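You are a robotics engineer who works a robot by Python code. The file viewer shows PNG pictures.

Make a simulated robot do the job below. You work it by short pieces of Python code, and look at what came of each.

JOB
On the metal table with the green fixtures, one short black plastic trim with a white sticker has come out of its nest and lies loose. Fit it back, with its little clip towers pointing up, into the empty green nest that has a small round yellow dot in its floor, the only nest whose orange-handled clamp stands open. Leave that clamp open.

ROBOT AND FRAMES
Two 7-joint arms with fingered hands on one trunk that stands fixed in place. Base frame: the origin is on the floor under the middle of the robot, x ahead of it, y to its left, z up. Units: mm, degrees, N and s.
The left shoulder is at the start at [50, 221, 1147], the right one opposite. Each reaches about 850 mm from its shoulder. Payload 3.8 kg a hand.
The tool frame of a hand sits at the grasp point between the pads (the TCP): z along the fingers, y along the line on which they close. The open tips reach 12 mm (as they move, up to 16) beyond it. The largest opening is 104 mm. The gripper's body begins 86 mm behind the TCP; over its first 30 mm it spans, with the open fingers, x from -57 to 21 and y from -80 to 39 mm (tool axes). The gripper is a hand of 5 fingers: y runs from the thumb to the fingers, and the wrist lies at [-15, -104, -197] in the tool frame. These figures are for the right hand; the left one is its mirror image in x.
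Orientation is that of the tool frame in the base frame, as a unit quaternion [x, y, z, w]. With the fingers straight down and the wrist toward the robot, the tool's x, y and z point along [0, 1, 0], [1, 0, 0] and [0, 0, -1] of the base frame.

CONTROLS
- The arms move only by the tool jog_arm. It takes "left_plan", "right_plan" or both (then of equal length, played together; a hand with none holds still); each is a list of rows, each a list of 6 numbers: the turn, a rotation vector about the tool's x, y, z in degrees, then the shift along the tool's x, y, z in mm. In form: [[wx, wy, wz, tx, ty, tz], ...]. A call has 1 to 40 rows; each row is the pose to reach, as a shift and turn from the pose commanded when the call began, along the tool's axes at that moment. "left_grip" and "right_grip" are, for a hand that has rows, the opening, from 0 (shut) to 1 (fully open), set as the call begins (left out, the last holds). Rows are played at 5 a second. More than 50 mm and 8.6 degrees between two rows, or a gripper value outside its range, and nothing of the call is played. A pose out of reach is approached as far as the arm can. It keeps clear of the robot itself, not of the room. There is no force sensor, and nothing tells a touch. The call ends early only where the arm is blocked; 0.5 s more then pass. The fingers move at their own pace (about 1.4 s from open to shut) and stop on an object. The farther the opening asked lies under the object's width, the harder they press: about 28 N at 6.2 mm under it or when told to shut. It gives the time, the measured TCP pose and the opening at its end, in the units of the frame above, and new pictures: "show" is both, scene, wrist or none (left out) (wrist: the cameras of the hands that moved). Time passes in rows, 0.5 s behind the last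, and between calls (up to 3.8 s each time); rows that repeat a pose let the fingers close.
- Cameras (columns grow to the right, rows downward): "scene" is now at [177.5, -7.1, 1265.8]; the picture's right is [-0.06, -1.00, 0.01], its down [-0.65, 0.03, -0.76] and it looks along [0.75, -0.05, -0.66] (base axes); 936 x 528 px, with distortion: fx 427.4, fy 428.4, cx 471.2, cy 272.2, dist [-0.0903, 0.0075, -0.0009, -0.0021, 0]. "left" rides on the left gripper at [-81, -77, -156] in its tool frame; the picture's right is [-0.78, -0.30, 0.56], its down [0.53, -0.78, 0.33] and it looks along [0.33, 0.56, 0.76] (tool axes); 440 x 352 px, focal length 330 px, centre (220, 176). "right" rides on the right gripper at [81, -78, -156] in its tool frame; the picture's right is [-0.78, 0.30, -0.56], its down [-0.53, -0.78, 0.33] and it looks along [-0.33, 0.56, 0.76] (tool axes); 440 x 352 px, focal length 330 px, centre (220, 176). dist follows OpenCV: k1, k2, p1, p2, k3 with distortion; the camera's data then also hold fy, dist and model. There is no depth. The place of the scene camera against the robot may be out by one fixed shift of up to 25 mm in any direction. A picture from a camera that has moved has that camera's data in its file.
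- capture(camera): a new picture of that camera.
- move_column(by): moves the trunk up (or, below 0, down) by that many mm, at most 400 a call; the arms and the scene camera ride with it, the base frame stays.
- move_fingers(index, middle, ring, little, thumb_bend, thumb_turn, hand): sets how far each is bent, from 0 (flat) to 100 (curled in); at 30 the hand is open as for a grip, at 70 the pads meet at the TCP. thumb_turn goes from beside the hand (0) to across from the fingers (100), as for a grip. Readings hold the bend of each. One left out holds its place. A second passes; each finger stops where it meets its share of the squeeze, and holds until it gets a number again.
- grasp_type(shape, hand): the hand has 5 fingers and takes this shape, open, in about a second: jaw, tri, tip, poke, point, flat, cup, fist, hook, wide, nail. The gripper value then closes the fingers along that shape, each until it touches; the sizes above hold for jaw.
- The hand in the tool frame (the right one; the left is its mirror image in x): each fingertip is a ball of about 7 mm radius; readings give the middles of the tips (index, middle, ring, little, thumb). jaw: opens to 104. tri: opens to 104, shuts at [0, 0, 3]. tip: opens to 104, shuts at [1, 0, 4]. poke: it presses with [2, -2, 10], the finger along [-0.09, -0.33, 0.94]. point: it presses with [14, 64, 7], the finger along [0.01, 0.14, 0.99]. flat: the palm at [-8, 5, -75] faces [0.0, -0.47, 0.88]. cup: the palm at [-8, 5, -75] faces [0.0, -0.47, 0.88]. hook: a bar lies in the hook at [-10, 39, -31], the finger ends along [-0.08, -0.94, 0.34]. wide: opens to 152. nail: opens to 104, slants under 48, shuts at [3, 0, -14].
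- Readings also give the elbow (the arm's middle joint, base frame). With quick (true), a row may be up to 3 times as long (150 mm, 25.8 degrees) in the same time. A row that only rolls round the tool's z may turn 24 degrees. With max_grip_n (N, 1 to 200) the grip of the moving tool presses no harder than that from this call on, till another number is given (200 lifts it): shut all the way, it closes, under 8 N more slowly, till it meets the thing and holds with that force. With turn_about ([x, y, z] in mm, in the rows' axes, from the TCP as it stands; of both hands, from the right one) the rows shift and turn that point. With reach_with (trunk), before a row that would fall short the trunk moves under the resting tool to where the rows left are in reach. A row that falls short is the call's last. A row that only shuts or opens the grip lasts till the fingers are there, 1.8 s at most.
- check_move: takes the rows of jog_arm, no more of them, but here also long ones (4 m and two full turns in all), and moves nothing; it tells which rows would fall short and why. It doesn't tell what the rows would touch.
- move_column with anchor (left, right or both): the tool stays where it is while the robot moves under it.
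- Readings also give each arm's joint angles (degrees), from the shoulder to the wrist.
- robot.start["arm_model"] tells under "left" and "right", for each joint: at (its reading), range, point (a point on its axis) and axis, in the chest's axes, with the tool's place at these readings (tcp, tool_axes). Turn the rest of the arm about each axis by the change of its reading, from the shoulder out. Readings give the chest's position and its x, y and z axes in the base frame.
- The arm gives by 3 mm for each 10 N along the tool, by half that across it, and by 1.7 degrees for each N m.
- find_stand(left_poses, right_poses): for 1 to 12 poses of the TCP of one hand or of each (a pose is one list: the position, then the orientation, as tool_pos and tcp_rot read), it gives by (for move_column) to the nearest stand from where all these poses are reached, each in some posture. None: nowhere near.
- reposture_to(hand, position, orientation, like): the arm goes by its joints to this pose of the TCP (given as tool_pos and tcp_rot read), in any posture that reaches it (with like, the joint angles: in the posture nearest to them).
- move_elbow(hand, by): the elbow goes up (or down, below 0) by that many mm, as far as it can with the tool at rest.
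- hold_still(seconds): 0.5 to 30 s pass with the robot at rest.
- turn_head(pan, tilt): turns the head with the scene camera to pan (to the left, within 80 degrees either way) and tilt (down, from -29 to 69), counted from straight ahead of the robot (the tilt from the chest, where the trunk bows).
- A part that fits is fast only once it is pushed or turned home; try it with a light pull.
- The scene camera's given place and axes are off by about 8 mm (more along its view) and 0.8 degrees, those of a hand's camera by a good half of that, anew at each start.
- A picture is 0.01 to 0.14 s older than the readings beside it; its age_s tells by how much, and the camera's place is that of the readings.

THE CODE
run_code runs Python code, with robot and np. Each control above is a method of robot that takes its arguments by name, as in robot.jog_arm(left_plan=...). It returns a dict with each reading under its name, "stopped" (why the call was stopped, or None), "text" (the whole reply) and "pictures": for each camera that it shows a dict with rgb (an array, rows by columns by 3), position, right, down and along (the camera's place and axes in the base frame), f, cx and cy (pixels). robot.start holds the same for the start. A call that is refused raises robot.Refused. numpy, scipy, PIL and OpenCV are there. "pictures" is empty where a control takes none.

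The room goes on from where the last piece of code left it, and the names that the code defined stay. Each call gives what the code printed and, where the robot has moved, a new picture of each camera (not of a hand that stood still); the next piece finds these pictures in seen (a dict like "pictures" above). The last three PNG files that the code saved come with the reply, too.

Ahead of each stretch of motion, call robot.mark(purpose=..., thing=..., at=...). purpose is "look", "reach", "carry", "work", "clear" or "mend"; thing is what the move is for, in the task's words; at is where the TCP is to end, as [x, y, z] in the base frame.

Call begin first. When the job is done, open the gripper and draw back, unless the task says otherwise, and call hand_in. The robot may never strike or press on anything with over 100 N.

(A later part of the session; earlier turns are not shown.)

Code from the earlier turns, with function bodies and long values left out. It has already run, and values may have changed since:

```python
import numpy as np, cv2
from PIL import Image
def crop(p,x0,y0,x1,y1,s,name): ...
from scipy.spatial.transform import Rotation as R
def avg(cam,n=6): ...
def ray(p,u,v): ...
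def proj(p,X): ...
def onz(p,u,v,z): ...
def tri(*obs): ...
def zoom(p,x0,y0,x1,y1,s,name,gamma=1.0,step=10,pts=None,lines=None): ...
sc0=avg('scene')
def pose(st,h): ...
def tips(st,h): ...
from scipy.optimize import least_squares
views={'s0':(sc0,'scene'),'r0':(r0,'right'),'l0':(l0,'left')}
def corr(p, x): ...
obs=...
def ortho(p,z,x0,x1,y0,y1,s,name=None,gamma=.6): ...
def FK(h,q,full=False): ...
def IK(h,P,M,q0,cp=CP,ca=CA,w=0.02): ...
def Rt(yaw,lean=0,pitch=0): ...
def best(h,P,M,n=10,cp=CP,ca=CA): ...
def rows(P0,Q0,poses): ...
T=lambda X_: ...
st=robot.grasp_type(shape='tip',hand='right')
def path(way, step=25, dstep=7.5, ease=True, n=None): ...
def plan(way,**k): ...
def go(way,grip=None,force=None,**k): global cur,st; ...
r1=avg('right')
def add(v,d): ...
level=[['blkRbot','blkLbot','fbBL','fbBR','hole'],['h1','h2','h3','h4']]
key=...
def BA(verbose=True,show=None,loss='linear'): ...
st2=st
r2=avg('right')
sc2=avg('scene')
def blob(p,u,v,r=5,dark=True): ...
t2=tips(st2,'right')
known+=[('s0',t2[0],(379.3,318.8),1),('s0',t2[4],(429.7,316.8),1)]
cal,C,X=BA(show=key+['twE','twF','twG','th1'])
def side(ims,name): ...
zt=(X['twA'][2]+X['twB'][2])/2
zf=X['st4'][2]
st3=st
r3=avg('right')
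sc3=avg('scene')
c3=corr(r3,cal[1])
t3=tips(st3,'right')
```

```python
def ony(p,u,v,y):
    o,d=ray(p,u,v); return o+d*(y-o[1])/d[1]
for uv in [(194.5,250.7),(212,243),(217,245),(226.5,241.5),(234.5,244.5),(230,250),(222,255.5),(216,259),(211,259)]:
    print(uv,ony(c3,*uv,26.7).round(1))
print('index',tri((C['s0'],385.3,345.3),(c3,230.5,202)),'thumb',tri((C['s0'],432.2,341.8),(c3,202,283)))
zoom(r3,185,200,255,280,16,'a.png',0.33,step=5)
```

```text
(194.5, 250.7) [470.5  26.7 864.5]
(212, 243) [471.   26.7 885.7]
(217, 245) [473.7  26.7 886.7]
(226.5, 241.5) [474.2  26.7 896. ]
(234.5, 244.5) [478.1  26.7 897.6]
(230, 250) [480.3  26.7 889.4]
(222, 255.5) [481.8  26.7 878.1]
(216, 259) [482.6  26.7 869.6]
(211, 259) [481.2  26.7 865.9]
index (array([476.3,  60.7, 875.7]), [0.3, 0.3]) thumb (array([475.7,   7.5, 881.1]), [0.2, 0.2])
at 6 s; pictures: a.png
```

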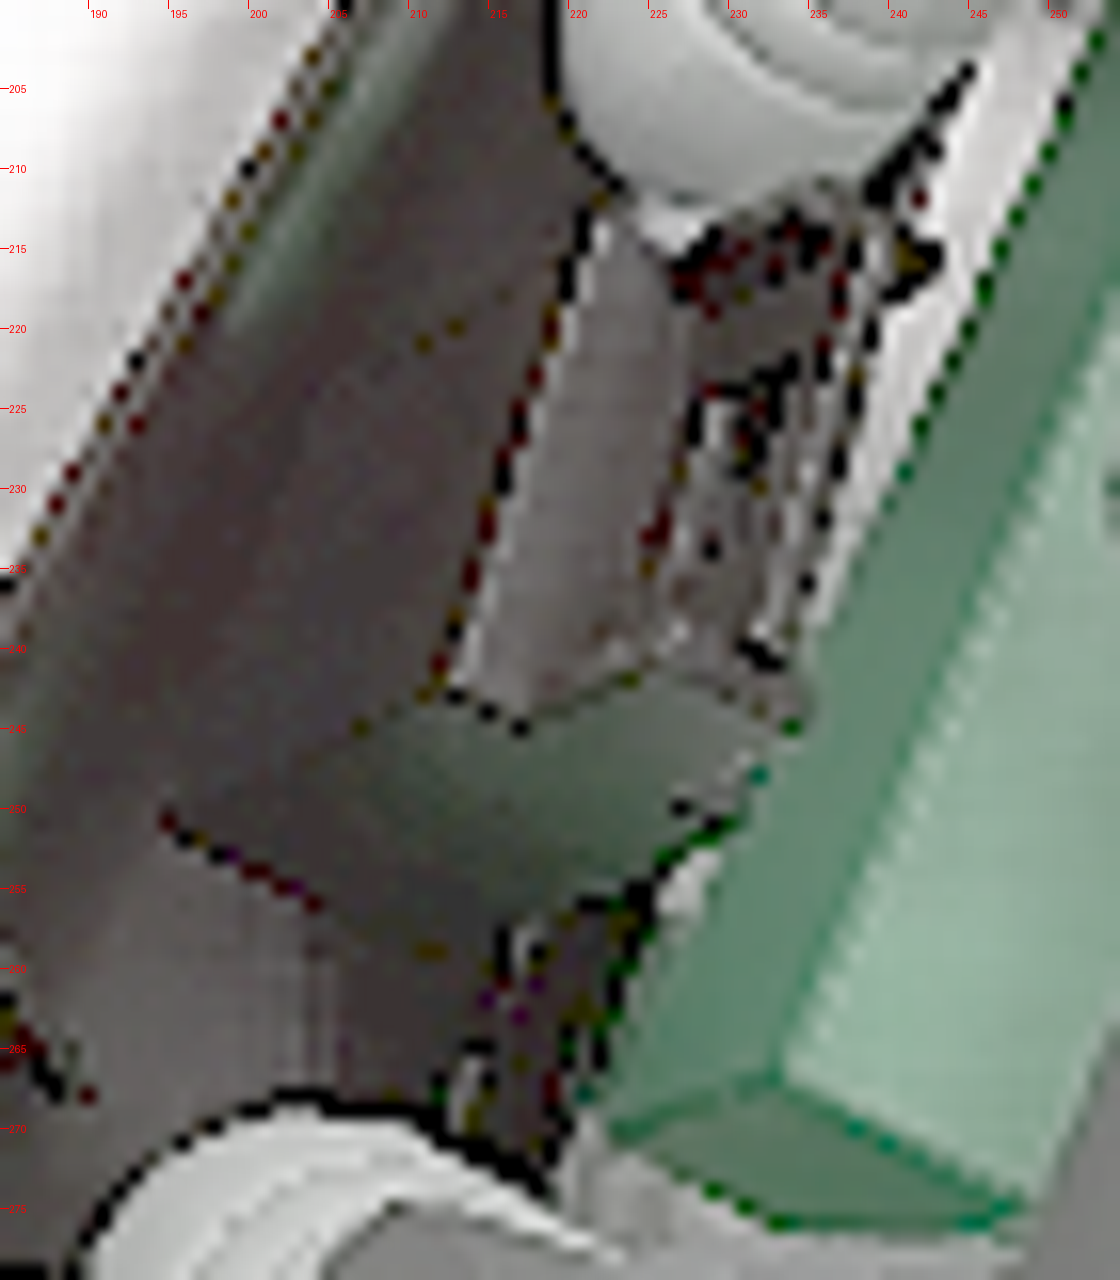

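```python
robot.mark(purpose='reach',thing='loose black trim, pinch its clip tower',at=[477,36,879])
st=robot.jog_arm(right_plan=[[0,0,0,0,0,0]],right_grip=0,max_grip_n=16)
print({k:st[k] for k in ['stopped','time','right_tool_pos','right_opening','right_fingertips','right_bend']})
st4=st;r4=avg('right');sc4=avg('scene')
c4=corr(r4,cal[1]);t4=tips(st4,'right');print(t4.round(1))
zoom(r4,160,160,270,335,7,'a.png',0.45,step=5,pts=proj(c4,[X[n] for n in ['twA','twB','trimNL','trimFL','st1','st2','st3','st4']]+[t4[0],t4[4]]))
zoom(sc4,360,300,540,375,8,'b.png',0.5,step=5,pts=proj(C['s0'],[t4[0],t4[4]]+[X[n] for n in ['trimNL','trimNR','trimFR']]))
```

```text
{'stopped': None, 'time': 7.9, 'right_tool_pos': [476.8, 36.1, 879.7], 'right_opening': 11.7, 'right_fingertips': [[14.6, 9.3, 4.0], [-8.9, -4.4, -51.5], [-24.8, -6.8, -60.0], [-35.6, -6.4, -65.9], [-1.4, -13.0, 2.3]], 'right_bend': [66.0, 96.0, 98.0, 99.0, 65.0, 100.0]}
[[461.4  44.7 877.2]
 [491.2  32.6 930. ]
 [508.   31.  936.8]
 [519.3  32.  941.6]
 [478.6  23.2 877.3]]
at 8 s; pictures: scene, right, a.png, b.png
```

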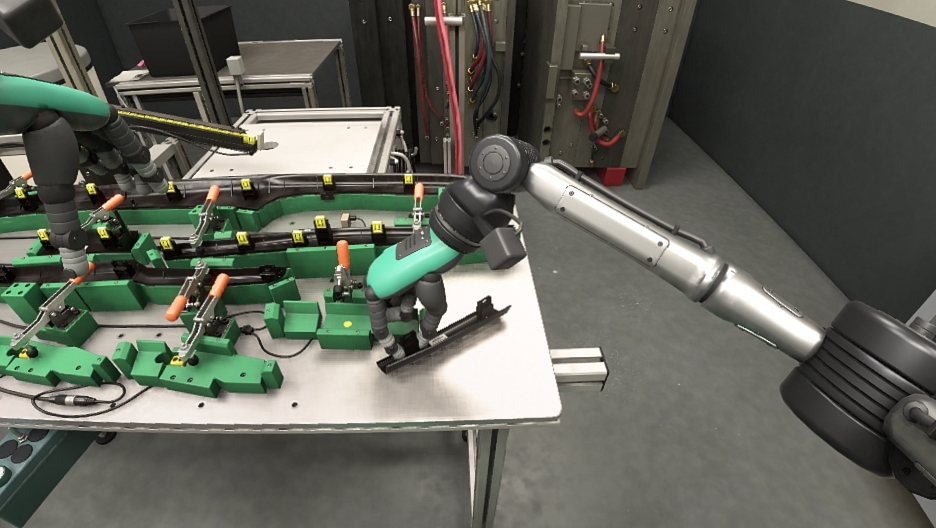

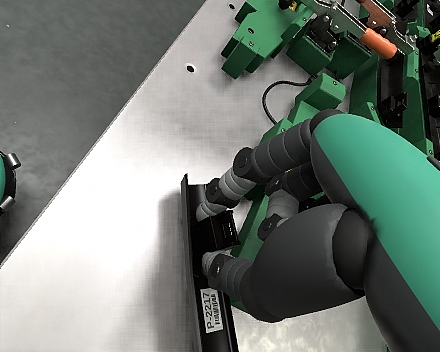

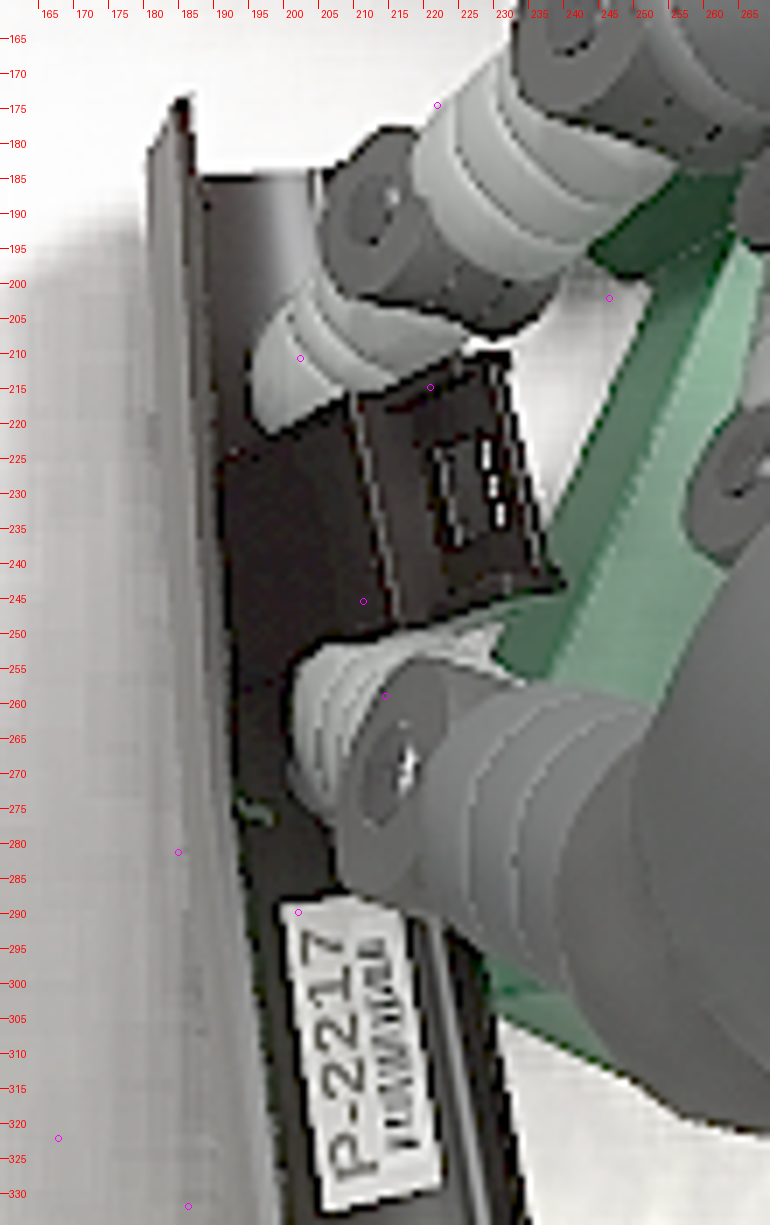

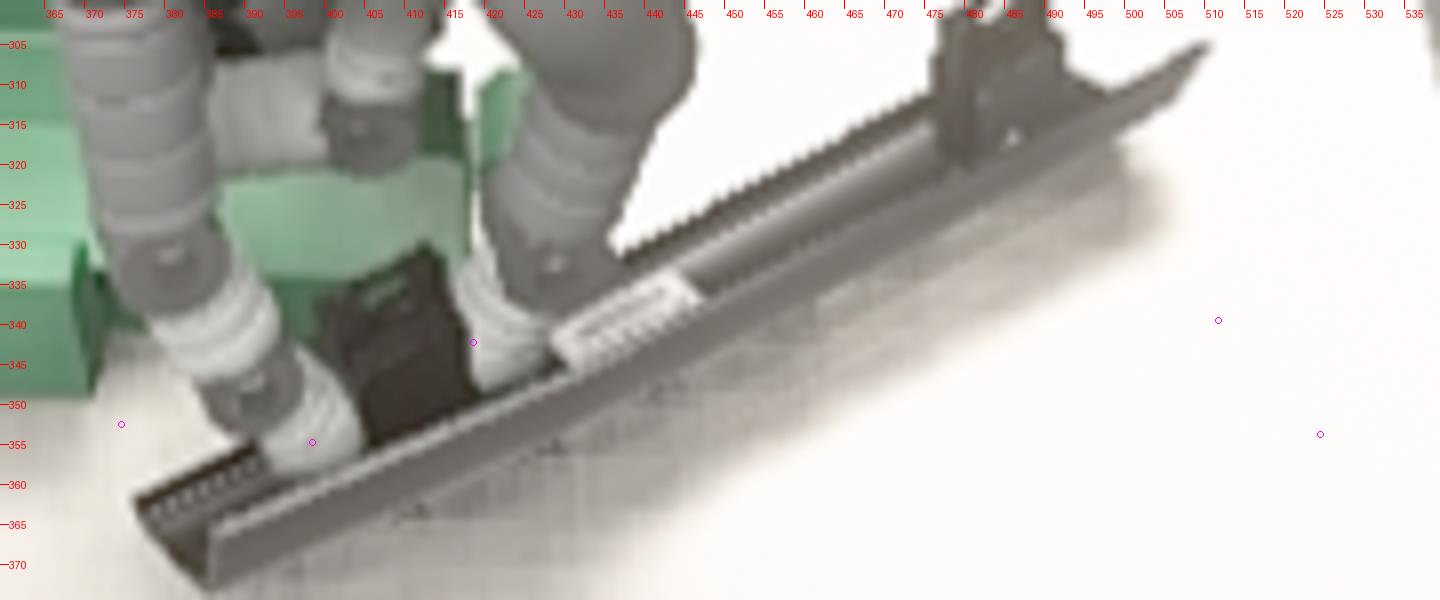

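```python
views['r3']=(r3,'right')
add('r3',{'trimNL':(221.7,173.7),'twA':(222,212),'twB':(212,243),'twE':(194.5,250.7),'st3':(168.3,319.3),'st4':(185.2,279.3),'st2':(186.7,328.5),'floorNR':(233,266.8),'th1':blob(r3,191.3,68.5,7)})
cal,C,X=BA(show=key+['twE','twF'])
TM={n:X[n].copy() for n in ['trimNL','trimFL','trimNR','trimFR','twA','twB','twC','twD','twE','twF','st1','st2','st3','st4','twRA','twRB']}
TO=np.array([476.3,35.5,876.])   # pinch point in the tower, trim frame = base frame at the start
def fit_trim(ob,x0=None,w=None):
    def res(x):
        Q=R.from_euler('ZYX',x[3:],degrees=True)
        return np.concatenate([proj(p,x[:3]+Q.apply(TM[n]-TO))[0]-uv for p,d in ob for n,uv in d.items()])
    s=least_squares(res,x0 if x0 is not None else np.r_[TO,0,0,0])
    sd=np.sqrt(np.diag(np.linalg.inv(s.jac.T@s.jac)))*0.5
    print('trim pose',s.x.round(1),'sd',sd.round(1),'res',np.linalg.norm(s.fun.reshape(-1,2),axis=1).round(1))
    return s.x
def tp(x,n): return x[:3]+R.from_euler('ZYX',x[3:],degrees=True).apply((TM[n] if isinstance(n,str) else np.array(n))-TO)
c4=corr(r4,cal[1]);s4=corr(sc4,cal[0])
x4=fit_trim([(c4,{'trimNL':(185.5,173),'st4':(199.7,288.5),'st3':(205.7,332.7),'st2':(222.5,329),'twA':(209.7,215.7),'twB':(216,249.7)}),
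 (s4,{'trimNR':(510.7,304.5),'trimNL':(385.5,365.5),'trimFL':(376,361.5),'st1':(428.3,340.7),'st2':(443.5,333),'twD':(412.7,329.7)})],np.r_[470,34,876,35,0,0])
Q4=R.from_euler('ZYX',x4[3:],degrees=True)
print('tips in trim frame',(Q4.inv().apply(t4[[0,4]]-x4[:3])+TO).round(1))
for n in TM: print(n,tp(x4,n).round(1))
zoom(sc4,360,280,540,385,8,'b.png',0.5,step=5,pts=proj(s4,[tp(x4,n) for n in TM]))
```

```text
[[0.0, 0.22, -0.96, 4.91, 16.53, -4.9], [-0.29, 0.09, 0.59, -2.24, 0.94, 3.84], [0.07, -0.35, -0.13, -1.29, -0.04, 1.62]] 72.90093398719475
scrR [509.1  14.5 894.8] [1.2 0.5 1.9] [0.1, 0.1, 0.2]
blkRbot [502.7  10.5 858.9] [0.7 0.5 1.3] [0.2, 0.1, 0.1]
floorNR [493.   25.5 872.8] [0.8 0.5 1.5] [0.3, 0.4, 0.3, 0.4]
trimNR [456.6 -95.  879.5] [1.  0.5 1.9] [0.1, 0.2, 0.2]
trimFR [491.1 -86.2 863.3] [1.3 0.6 2.2] [0.1, 0.1]
st1 [483.4   9.7 863.5] [0.8 0.5 1.7] [0.3, 0.6, 0.1, 0.3]
st2 [483.6 -12.9 863.1] [0.8 0.4 1.8] [0.2, 0.2, 0.5, 0.3, 0.4]
st3 [472.6 -12.6 862.2] [0.7 0.4 1.7] [0.2, 0.3, 0.3, 0.1, 0.2]
st4 [472.8   9.7 861.9] [0.6 0.4 1.6] [0.5, 0.4, 0.5, 0.4, 0.2]
scrL [516.3 200.5 894.8] [0.9 1.  1.2] [0.1, 0.1, 0.2, 0.1]
hole [607.5 150.2 858.7] [1.2 0.9 1.3] [0.2, 0.1]
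pNL [502.2 183.8 873.9] [0.8 0.9 1.3] [0.5, 0.2, 0.2, 0.2]
blkLbot [503.4 202.5 859. ] [0.8 1.  1.3] [0.2, 0.2, 0.6, 0.3]
dot [511.4 109.8 874.8] [1.6 1.1 2.2] [0.1, 0.1]
trimNL [462.7  71.  879.9] [0.6 0.6 1.2] [0.1, 0.4, 0.3, 0.4]
trimFL [489.9  73.4 865.9] [0.8 0.7 1.6] [0.1, 0.1, 0.1]
twA [469.6  44.2 886. ] [0.6 0.5 1.3] [0.1, 0.3, 0.5, 0.5]
twB [471.6  26.4 884. ] [0.6 0.5 1.3] [0.2, 0.4, 0.1, 0.2]
twC [474.5  43.6 899.5] [1.3 0.6 2. ] [0.1, 0.1]
twD [478.8  26.9 894.9] [1.3 0.6 2.1] [0.7, 0.8]
rubber [517.1 112.7 925.4] [0.9 0.7 1.2] [0.4, 0.5, 0.1]
twE [470.9  26.3 863. ] [0.8 0.8 2.2] [0.3, 0.2, 0.1]
twF [471.9  45.9 860.4] [1.  1.  2.8] [0.5, 0.3]
[[-0.0, 0.4], [-2.4, -0.6], [0.3, 0.5], [-0.9, -1.9], [0.6, 0.6], [0.4, -0.1], [-0.4, -0.6], [-0.3, 0.8], [-0.6, 0.1], [-1.3, -0.5], [-0.8, -4.2], [-0.8, -0.2], [-0.3, 0.0], [-0.5, 0.1], [0.6, -2.0], [-0.3, -0.6], [-1.2, 2.0], [1.9, 3.5], [1.6, 0.4], [1.1, -0.5]]
trim pose [ 4.719e+02  3.330e+01  8.777e+02  3.260e+01  8.800e+00 -7.000e-01] sd [0.2 0.2 0.5 0.4 0.6 0.4] res [0.6 0.6 0.5 0.8 0.3 0.  0.5 0.5 0.4 1.  0.1 0.3]
tips in trim frame [[473.7  50.7 875.3]
 [476.5  23.3 875.5]]
trimNL [441.9  56.3 883.2]
trimFL [461.5  71.6 865.3]
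trimNR [526.5 -86.6 885.7]
trimFR [548.5 -62.3 864.4]
twA [462.9  38.  888.5]
twB [473.9  23.9 886.4]
twC [468.9  41.3 901.2]
twD [480.9  29.1 896.1]
twE [470.9  21.5 865.8]
twF [460.8  38.3 862.9]
st1 [490.3  14.2 864.6]
st2 [502.6  -4.7 864.5]
st3 [493.2 -10.4 865.2]
st4 [481.2   8.5 864.7]
twRA [518.  -49.8 885.6]
twRB [529.  -64.8 885.3]
at 8 s; pictures: b.png
```

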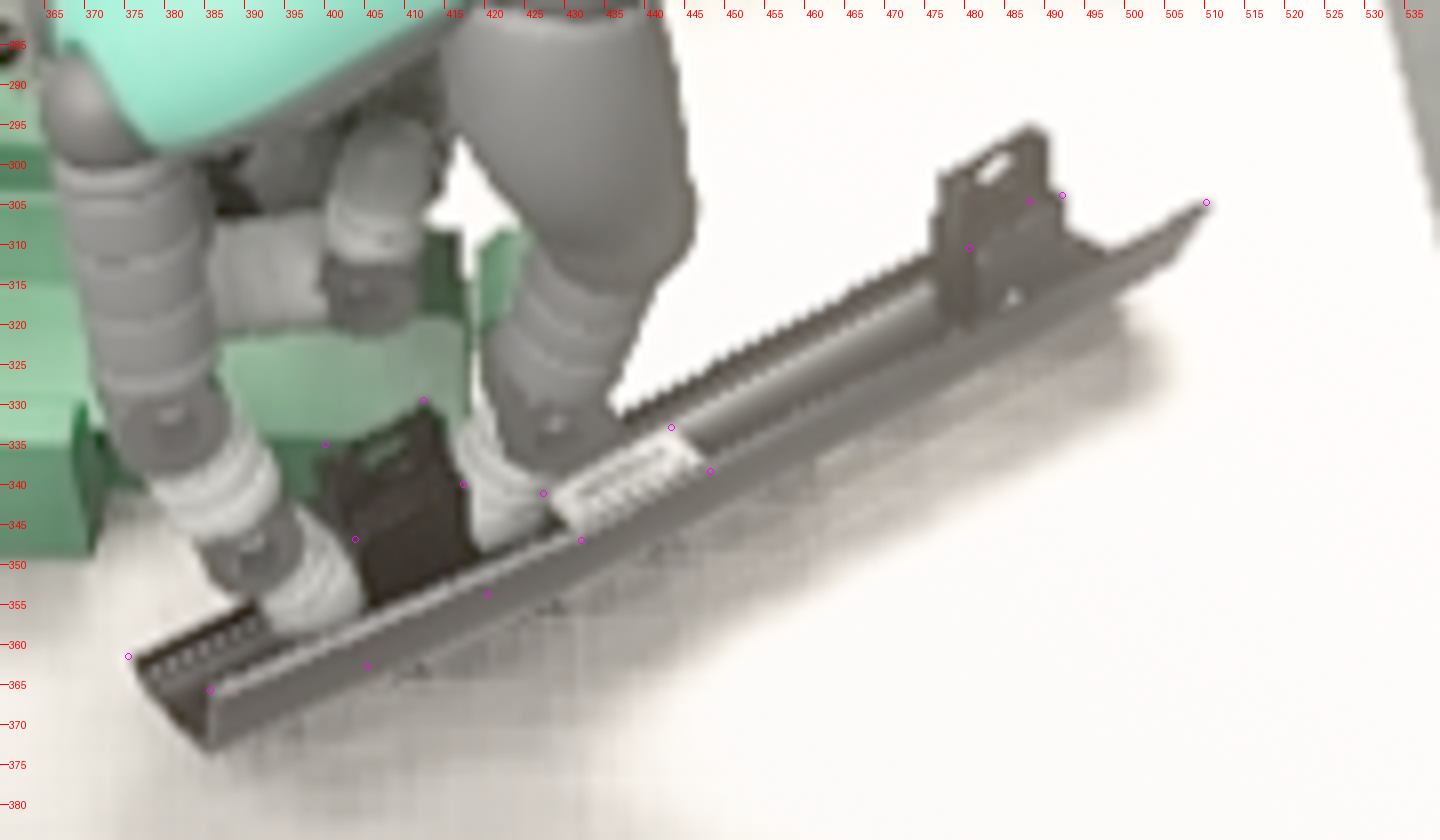

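```python
def TT(st,X_):
    P,Q=pose(st,'right');return Q.inv().apply(X_-P).round(1)
s3=corr(sc3,cal[0]);c3=corr(r3,cal[1])
for n,a,b in [('PIP',(368.5,326.5),(263.5,151)),('DIP',(375.5,341),(237.5,177)),('thIP',(439,333),(206,293))]:
    x,e=tri((s3,*a),(c3,*b));print('before',n,TT(st3,x),e)
for n,a,b in [('PIP',(380.3,332),(241.5,165)),('DIP',(390.5,348.5),(212.5,190)),('thIP',(428.5,333),(215.5,269.5)),('ixtip',(398,353.5),(206,212)),('thtip',(423,342),(214,263))]:
    x,e=tri((s4,*a),(c4,*b));print('after',n,TT(st4,x),e)
side([Image.fromarray((255*(q['rgb'][100:330,185:340]/255.)**.6).astype(np.uint8)).resize((775,1150),Image.BICUBIC) for q in (r3,r4)],'a.png')
side([Image.fromarray((255*(q['rgb'][250:375,355:465]/255.)**.6).astype(np.uint8)).resize((770,875),Image.BICUBIC) for q in (sc3,sc4)],'b.png')
print(st3['right_bend'],st4['right_bend'])
```

```text
before PIP [ 10.1  37.6 -35.3] [0.5, 0.5]
before DIP [ 6.6 33.4 -9.9] [0.9, 0.9]
before thIP [  7.5 -36.7 -17.6] [0.7, 0.7]
after PIP [ 17.7  24.3 -32.3] [1.4, 1.4]
after DIP [18.7 16.3 -9.4] [0.6, 0.6]
after thIP [  6.7 -25.4 -17.7] [0.6, 0.6]
after ixtip [11.7 10.2  5.3] [0.1, 0.1]
after thtip [  0.1 -17.2   0.2] [1.0, 1.0]
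[55.0, 93.0, 95.0, 96.0, 56.0, 100.0] [66.0, 96.0, 98.0, 99.0, 65.0, 100.0]
at 8 s; pictures: a.png, b.png
```

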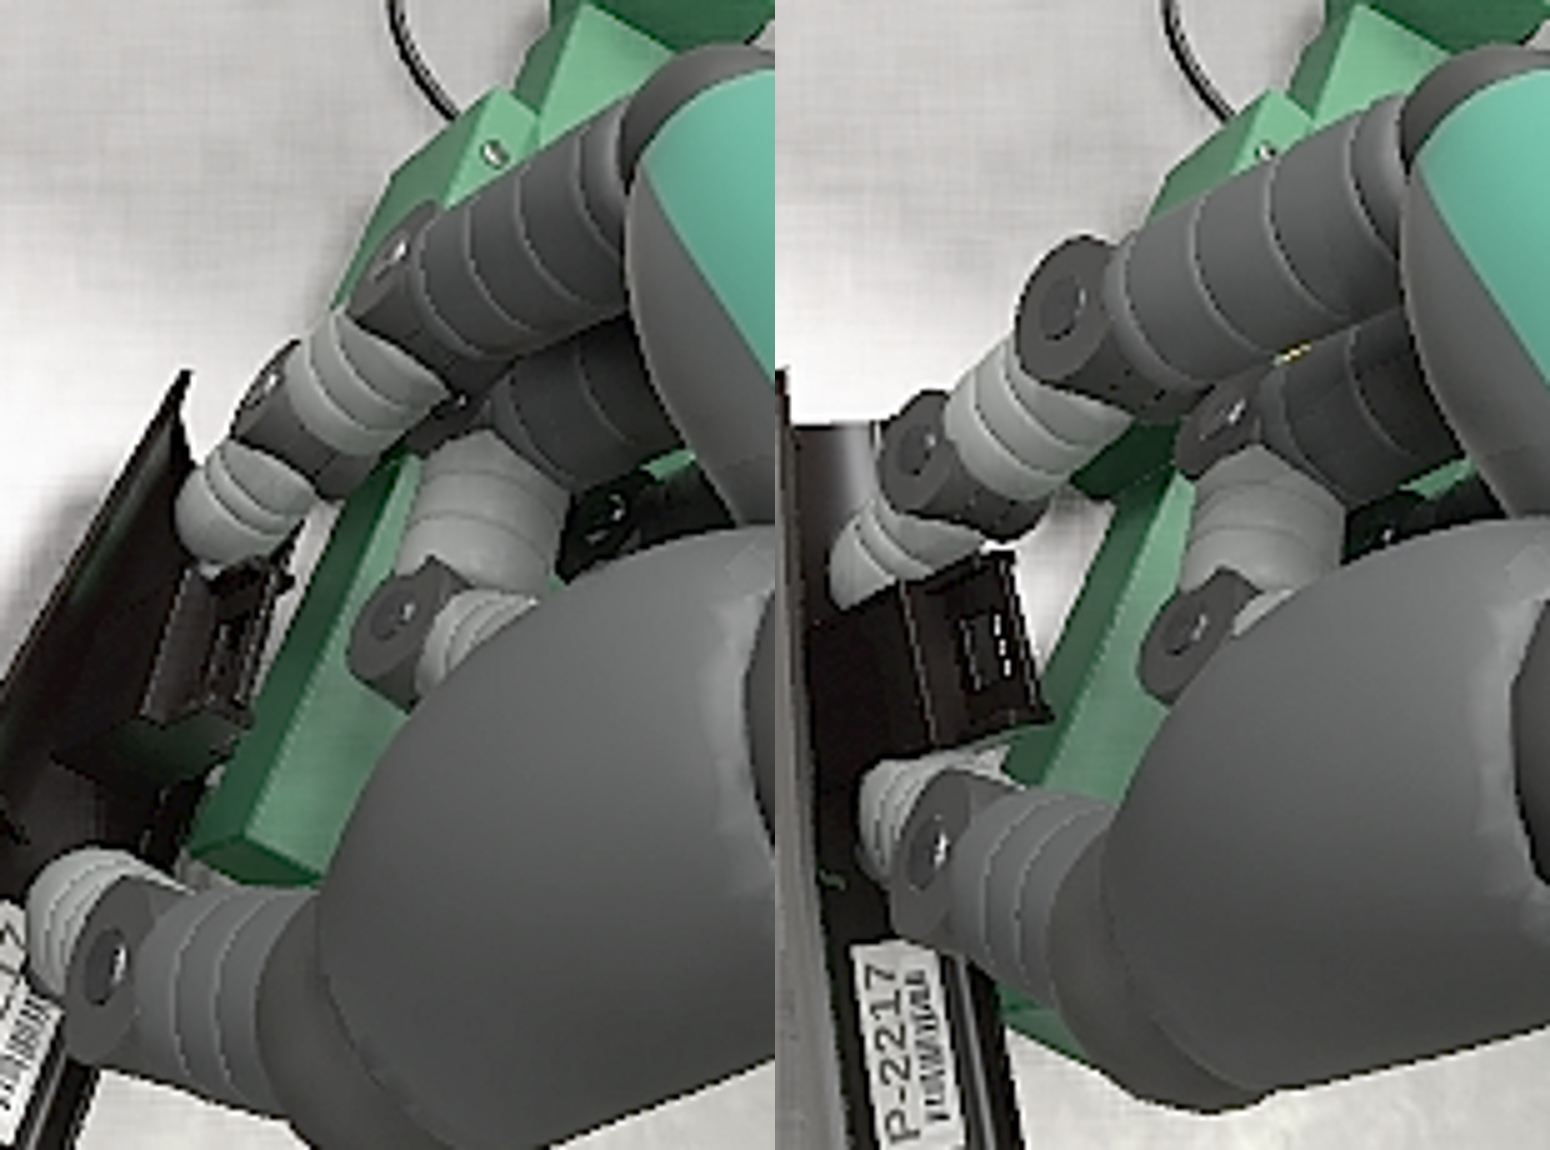

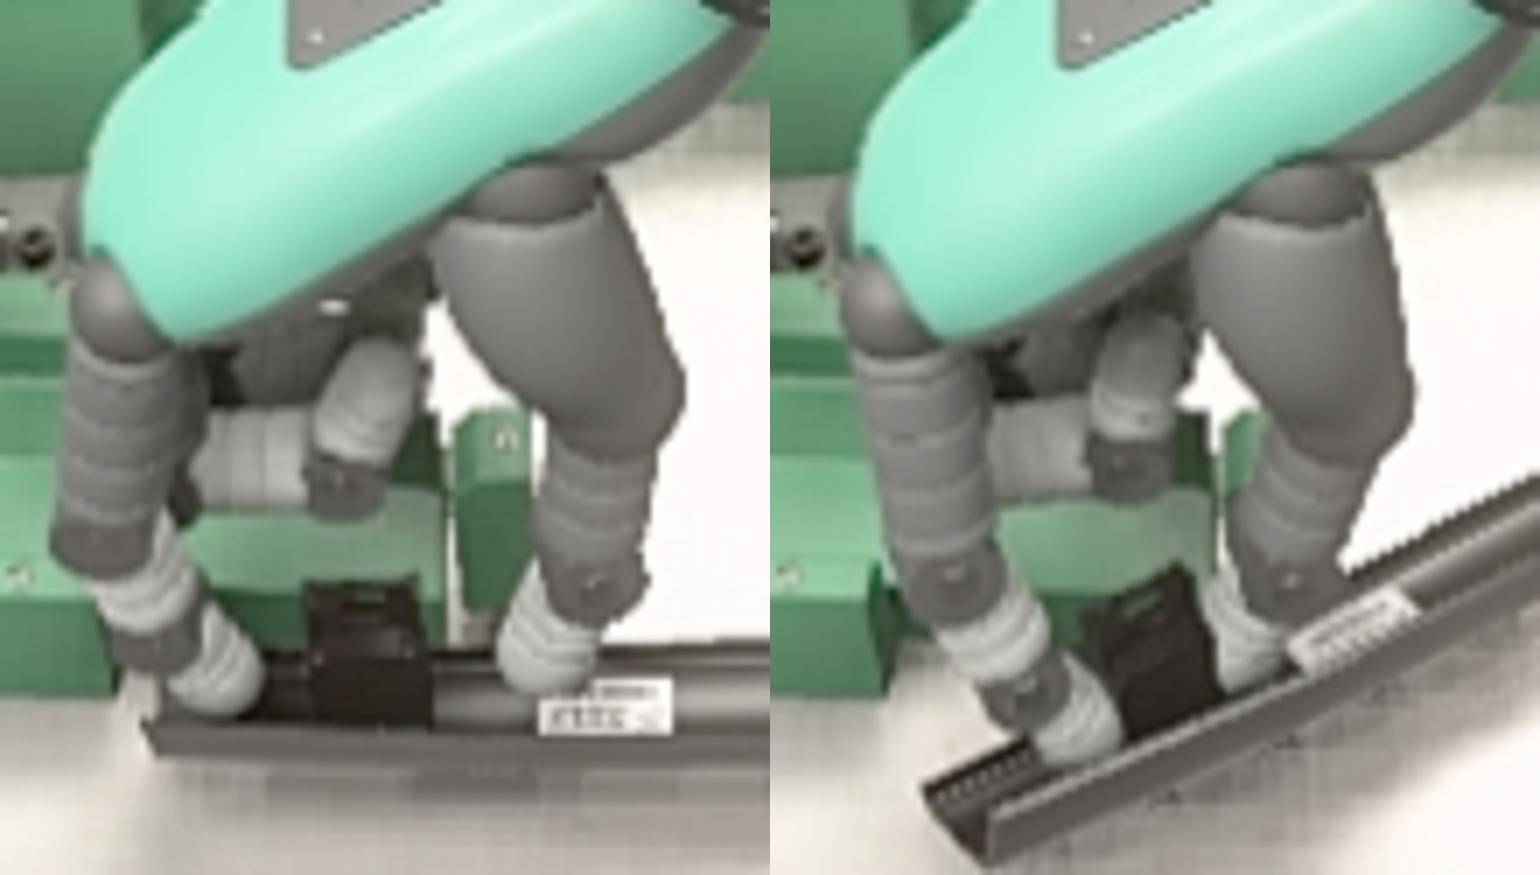

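```python
robot.mark(purpose='mend',thing='loose black trim, ease the pinch that skewed it',at=[477,36,879])
st=robot.jog_arm(right_plan=[[0,0,0,0,0,0]]*3,right_grip=0,max_grip_n=4)
print({k:st[k] for k in ['stopped','time','right_tool_pos','right_opening','right_fingertips','right_bend']})
st5=st;r5=avg('right');sc5=avg('scene')
```

```text
{'stopped': None, 'time': 9.0, 'right_tool_pos': [477.0, 36.2, 879.7], 'right_opening': 11.2, 'right_fingertips': [[-0.5, 12.0, 3.8], [-8.5, -3.1, -57.7], [-24.6, -5.2, -64.2], [-36.8, -6.3, -70.2], [3.6, -16.9, 2.7]], 'right_bend': [64.0, 100.0, 100.0, 100.0, 65.0, 100.0]}
at 9 s; pictures: scene
```

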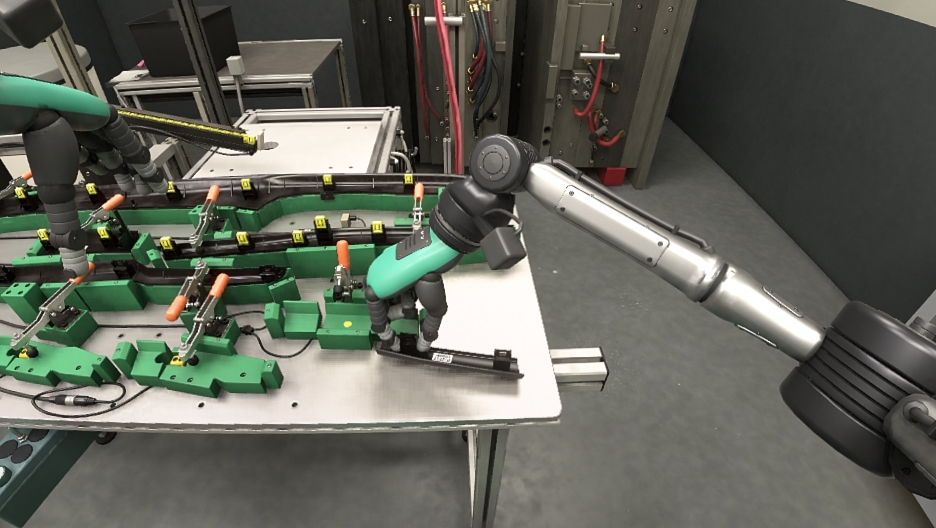

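```python
c5=corr(r5,cal[1]);s5=corr(sc5,cal[0]);t5=tips(st5,'right');print(t5.round(1))
zoom(r5,130,160,280,352,6,'a.png',0.45,step=5,pts=proj(c5,[t5[0],t5[4]]))
zoom(sc5,360,310,540,390,8,'b.png',0.5,step=5,pts=proj(s5,[t5[0],t5[4]]))
```

```text
[[476.5  48.2 875.8]
 [491.6  34.  936.2]
 [508.3  32.7 941. ]
 [521.1  32.3 945.7]
 [474.   19.1 877.4]]
at 9 s; pictures: a.png, b.png
```

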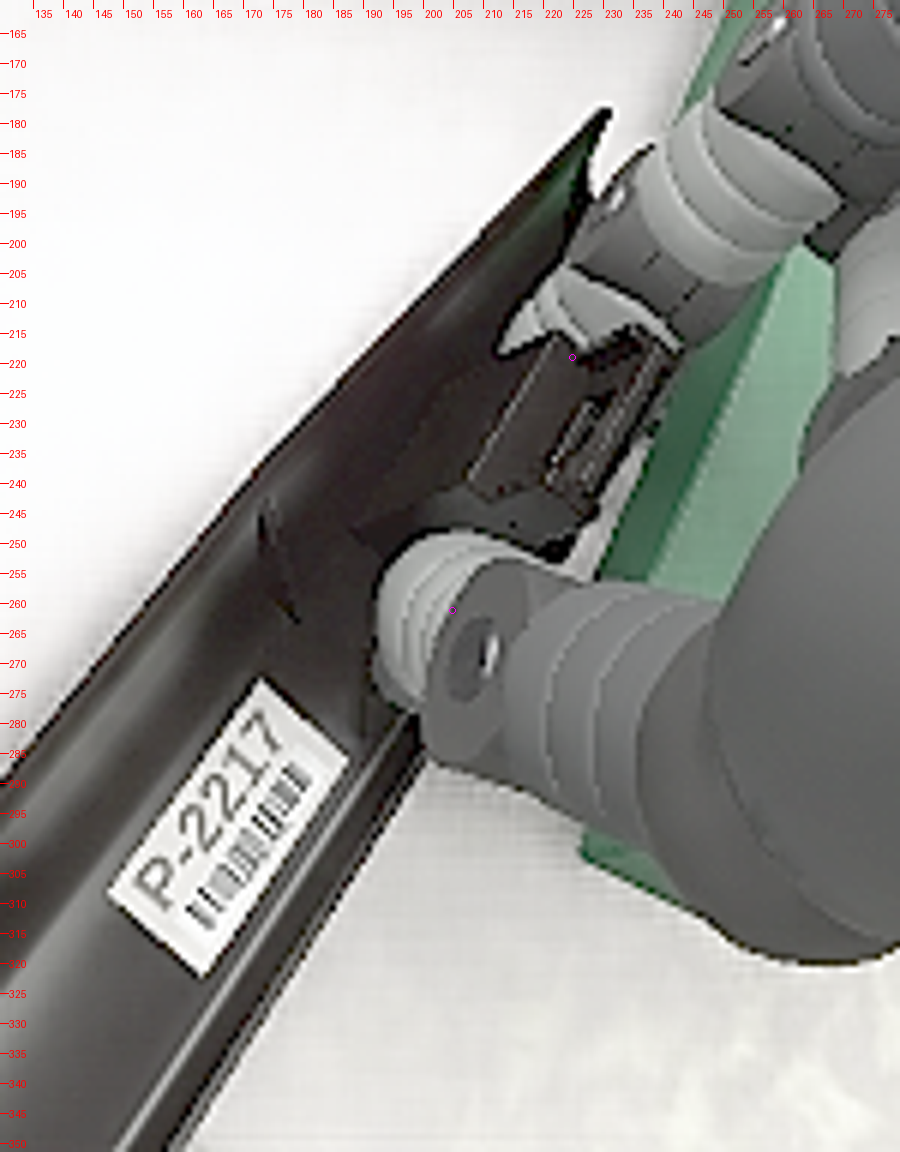

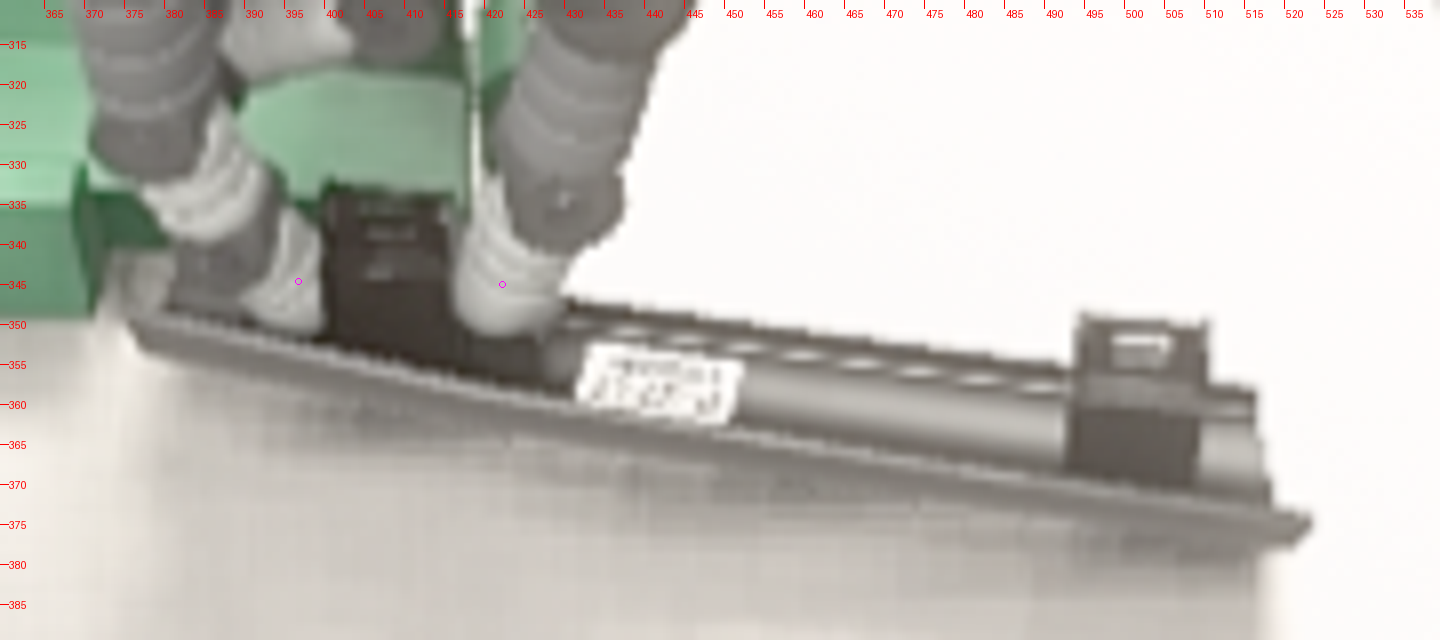

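```python
x5=fit_trim([(c5,{'trimNL':(231,177.3),'st4':(173,272.3),'st3':(147.2,308.3),'st2':(163,322.3),'st1':(187.7,286),'twA':(222,215),'twB':(206.5,241),'twE':(188,247)}),
 (s5,{'trimNR':(523.7,373.7),'trimFR':(516.5,357.5),'trimNL':(375,349),'st1':(433.5,352),'st2':(452.5,354.3),'st3':(450.5,362.7),'st4':(431.3,359.7)})],np.r_[475,34,876,-10,0,0])
Q5=R.from_euler('ZYX',x5[3:],degrees=True)
print('tips in trim frame',(Q5.inv().apply(t5[[0,4]]-x5[:3])+TO).round(1))
for n in ['trimNL','trimFL','trimNR','trimFR']: print(n,tp(x5,n).round(1))
for n in ['floorNR','pNR','pNL','pCL','pCR','mCL','mCR','pTL','pTR','mTL','wallR','blkLin1','blkLin2','fbTL','fbTR','scrB2','bb2a','bb2b','blkRtop','blkRfar','handle']: print(n,X[n].round(1))
```

```text
trim pose [ 4.741e+02  3.430e+01  8.764e+02 -1.210e+01  3.700e+00 -6.000e-01] sd [0.2 0.1 0.4 0.3 0.5 0.4] res [0.8 0.9 0.4 0.5 0.5 1.4 0.1 0.5 0.3 0.6 1.2 0.5 0.4 0.5 0.4]
tips in trim frame [[475.9  49.6 875.5]
 [479.3  20.6 877.1]]
trimNL [468.4  71.8 880.9]
trimFL [494.6  68.6 865.1]
trimNR [427.8 -89.2 882.5]
trimFR [462.3 -87.7 864.1]
floorNR [493.   25.5 872.8]
pNR [501.  146.8 873.7]
pNL [502.2 183.8 873.9]
pCL [532.6 189.9 872.2]
pCR [528.7 148.6 874.2]
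mCL [528.6 139.2 873. ]
mCR [514.7  26.2 876.7]
pTL [540.7 192.3 886.7]
pTR [537.7 149.  886.3]
mTL [537.1 140.2 885.3]
wallR [522.5  26.4 887.3]
blkLin1 [505.6 187.4 890.9]
blkLin2 [529.2 192.1 891.4]
fbTL [486.7 139.7 885.3]
fbTR [482.2  79.3 887.1]
scrB2 [537.1  90.1 904.5]
bb2a [530.5  79.3 897.2]
bb2b [540.3  78.1 902.4]
blkRtop [502.   10.5 891.8]
blkRfar [516.6  10.2 894.4]
handle [570.2 112.9 952. ]
at 9 s; pictures: none, as the robot has not moved
```

```python
robot.mark(purpose='carry',thing='loose black trim, lift it off the table',at=[464,36,893])
go([(472,36,884,93,6,0),(464,36,893,93,6,0)],step=7)
st6=st;r6=avg('right');sc6=avg('scene')
c6=corr(r6,cal[1]);s6=corr(sc6,cal[0]);t6=tips(st6,'right');print(t6.round(1))
zoom(r6,130,160,280,352,6,'a.png',0.45,step=5,pts=proj(c6,[t6[0],t6[4]]))
zoom(sc6,355,310,545,400,8,'b.png',0.5,step=5,pts=proj(s6,[t6[0],t6[4]]))
```

```text
stopped None rows 4 t 10.1 pos [465.1  34.9 892.7] err [ 1.1 -1.1 -0.3] [-0.2  -0.15 -0.23]
{'right_opening': 11.9, 'right_fingertips': [[-0.5, 12.0, 3.8], [-9.1, -2.3, -56.6], [-25.0, -5.0, -63.2], [-36.1, -6.4, -69.7], [1.6, -16.0, 2.7]], 'right_joint angles': [68.8, 24.1, -61.4, 89.4, 88.6, -77.0, -35.4], 'right_elbow': [297.5, -319.8, 1021.8], 'chest position': [11.7, 0.8, 1151.1], 'left_tool_pos': [459.2, 264.2, 1062.5]}
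[[464.6  46.9 888.8]
 [480.   33.5 948.1]
 [496.6  31.6 953. ]
 [508.4  30.8 958.4]
 [464.   18.8 890.2]]
at 10 s; pictures: scene, right, a.png, b.png
```

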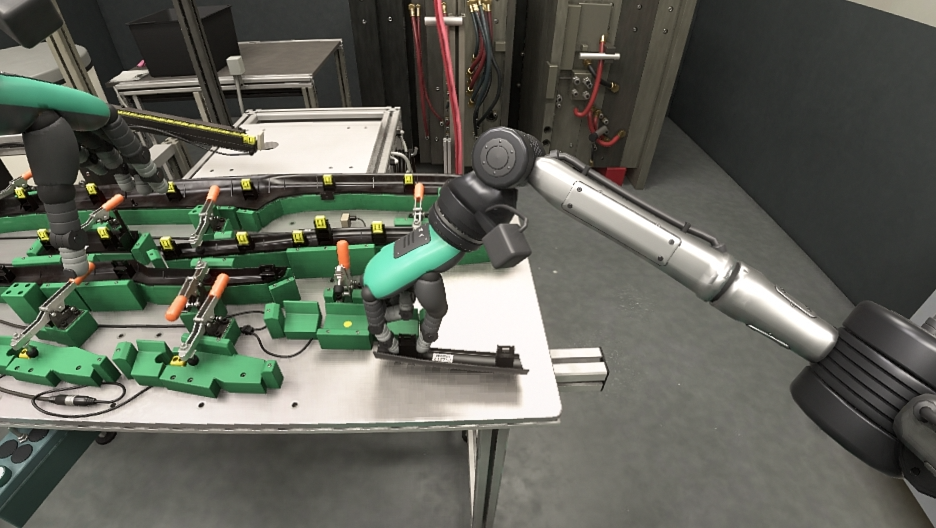

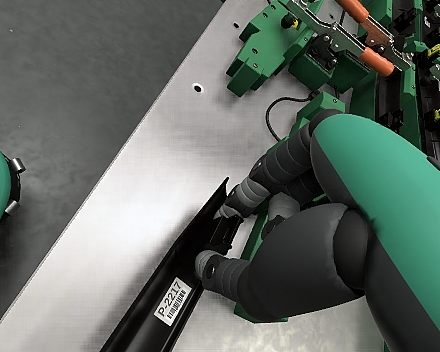

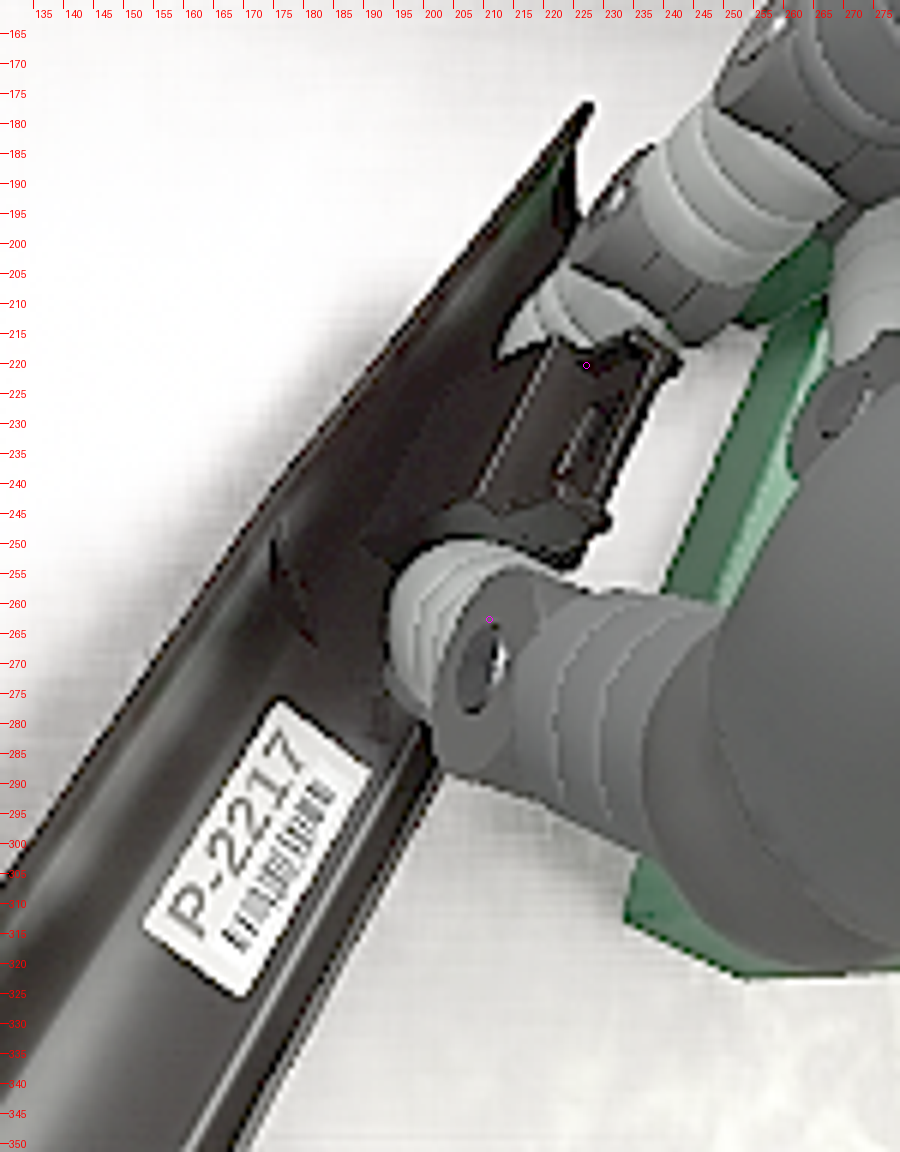

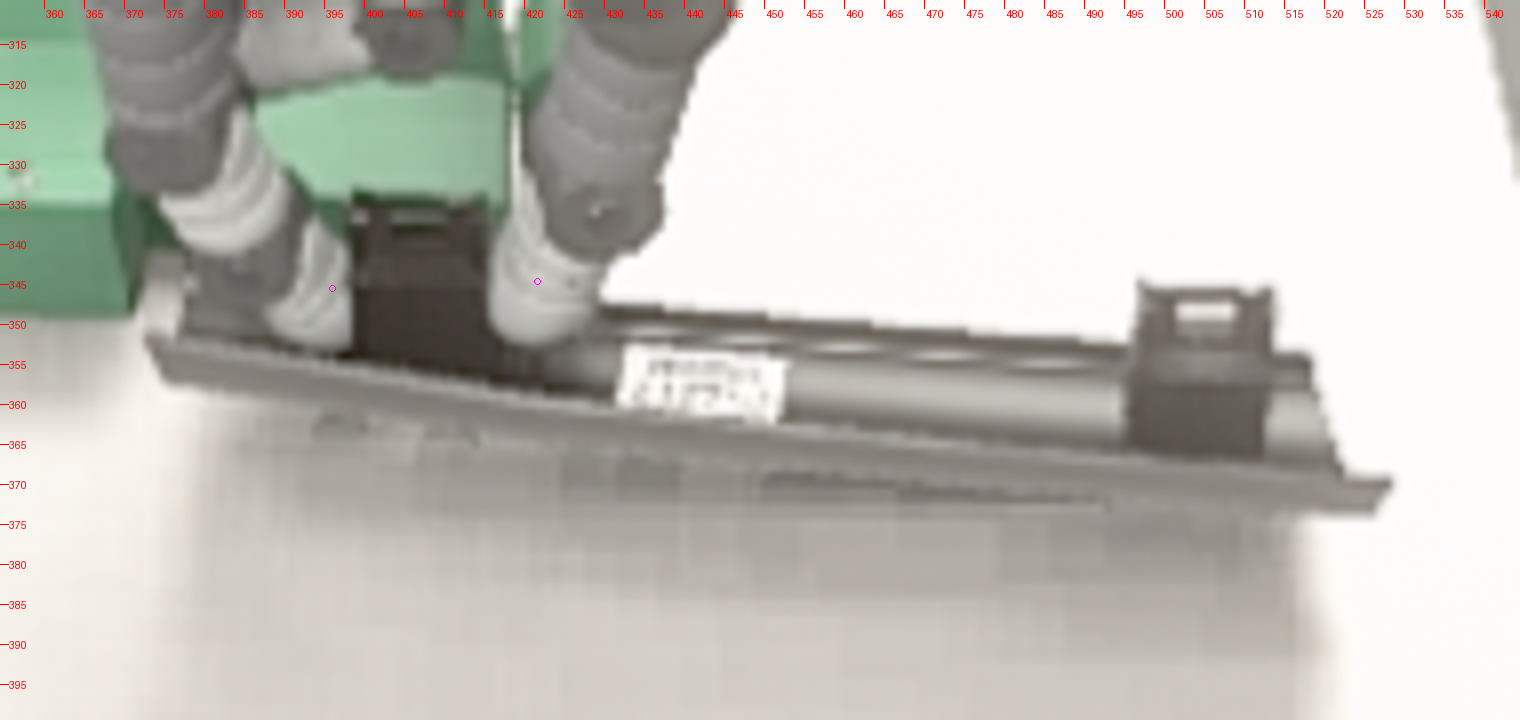

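```python
x6=fit_trim([(c6,{'trimNL':(228,176.3),'st4':(176,276),'st3':(153,313.7),'st2':(169.7,326),'st1':(191.5,288),'twA':(222,216),'twB':(208,243.7),'twE':(190,250)}),
 (s6,{'trimNR':(528.7,369.3),'trimFR':(518.3,353.5),'trimNL':(372.3,351),'st1':(432.7,352.3),'st2':(453,354),'st3':(452,362.3),'st4':(431.3,360.3)})],np.r_[465,34,889,-8,0,0])
Q6=R.from_euler('ZYX',x6[3:],degrees=True)
print('tips in trim frame',(Q6.inv().apply(t6[[0,4]]-x6[:3])+TO).round(1))
for n in ['trimNL','trimFL','trimNR','trimFR']: print(n,tp(x6,n).round(1))
# nest outline and trim outline from above
im=ortho(C['r1'],874,470,560,0,215,7,gamma=.8);im2=ortho(C['s0'],874,470,560,0,215,7,gamma=.8)
o=Image.new('RGB',(im.width,im.height*2));o.paste(im,(0,0));o.paste(im2,(0,im.height));o.save('a.png')
im=ortho(C['r1'],865,445,505,-105,85,7,gamma=.5);im2=ortho(C['s0'],865,445,505,-105,85,7,gamma=.5);im3=ortho(C['r0'],865,445,505,-105,85,7,gamma=.5)
o=Image.new('RGB',(im.width,im.height*3));o.paste(im,(0,0));o.paste(im2,(0,im.height));o.paste(im3,(0,2*im.height));o.save('b.png')
```

```text
trim pose [ 4.615e+02  3.310e+01  8.887e+02 -7.600e+00  4.400e+00  2.000e-01] sd [0.2 0.1 0.4 0.3 0.5 0.4] res [0.7 0.4 0.6 0.9 0.8 1.3 0.5 0.9 0.6 1.3 0.8 0.7 0.6 0.2 0.7]
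tips in trim frame [[477.5  49.5 876.2]
 [480.5  21.7 877.9]]
trimNL [453.1  70.  893.8]
trimFL [479.3  69.  877.8]
trimNR [425.  -93.6 893.3]
trimFR [459.  -89.3 874.6]
at 10 s; pictures: a.png, b.png
```

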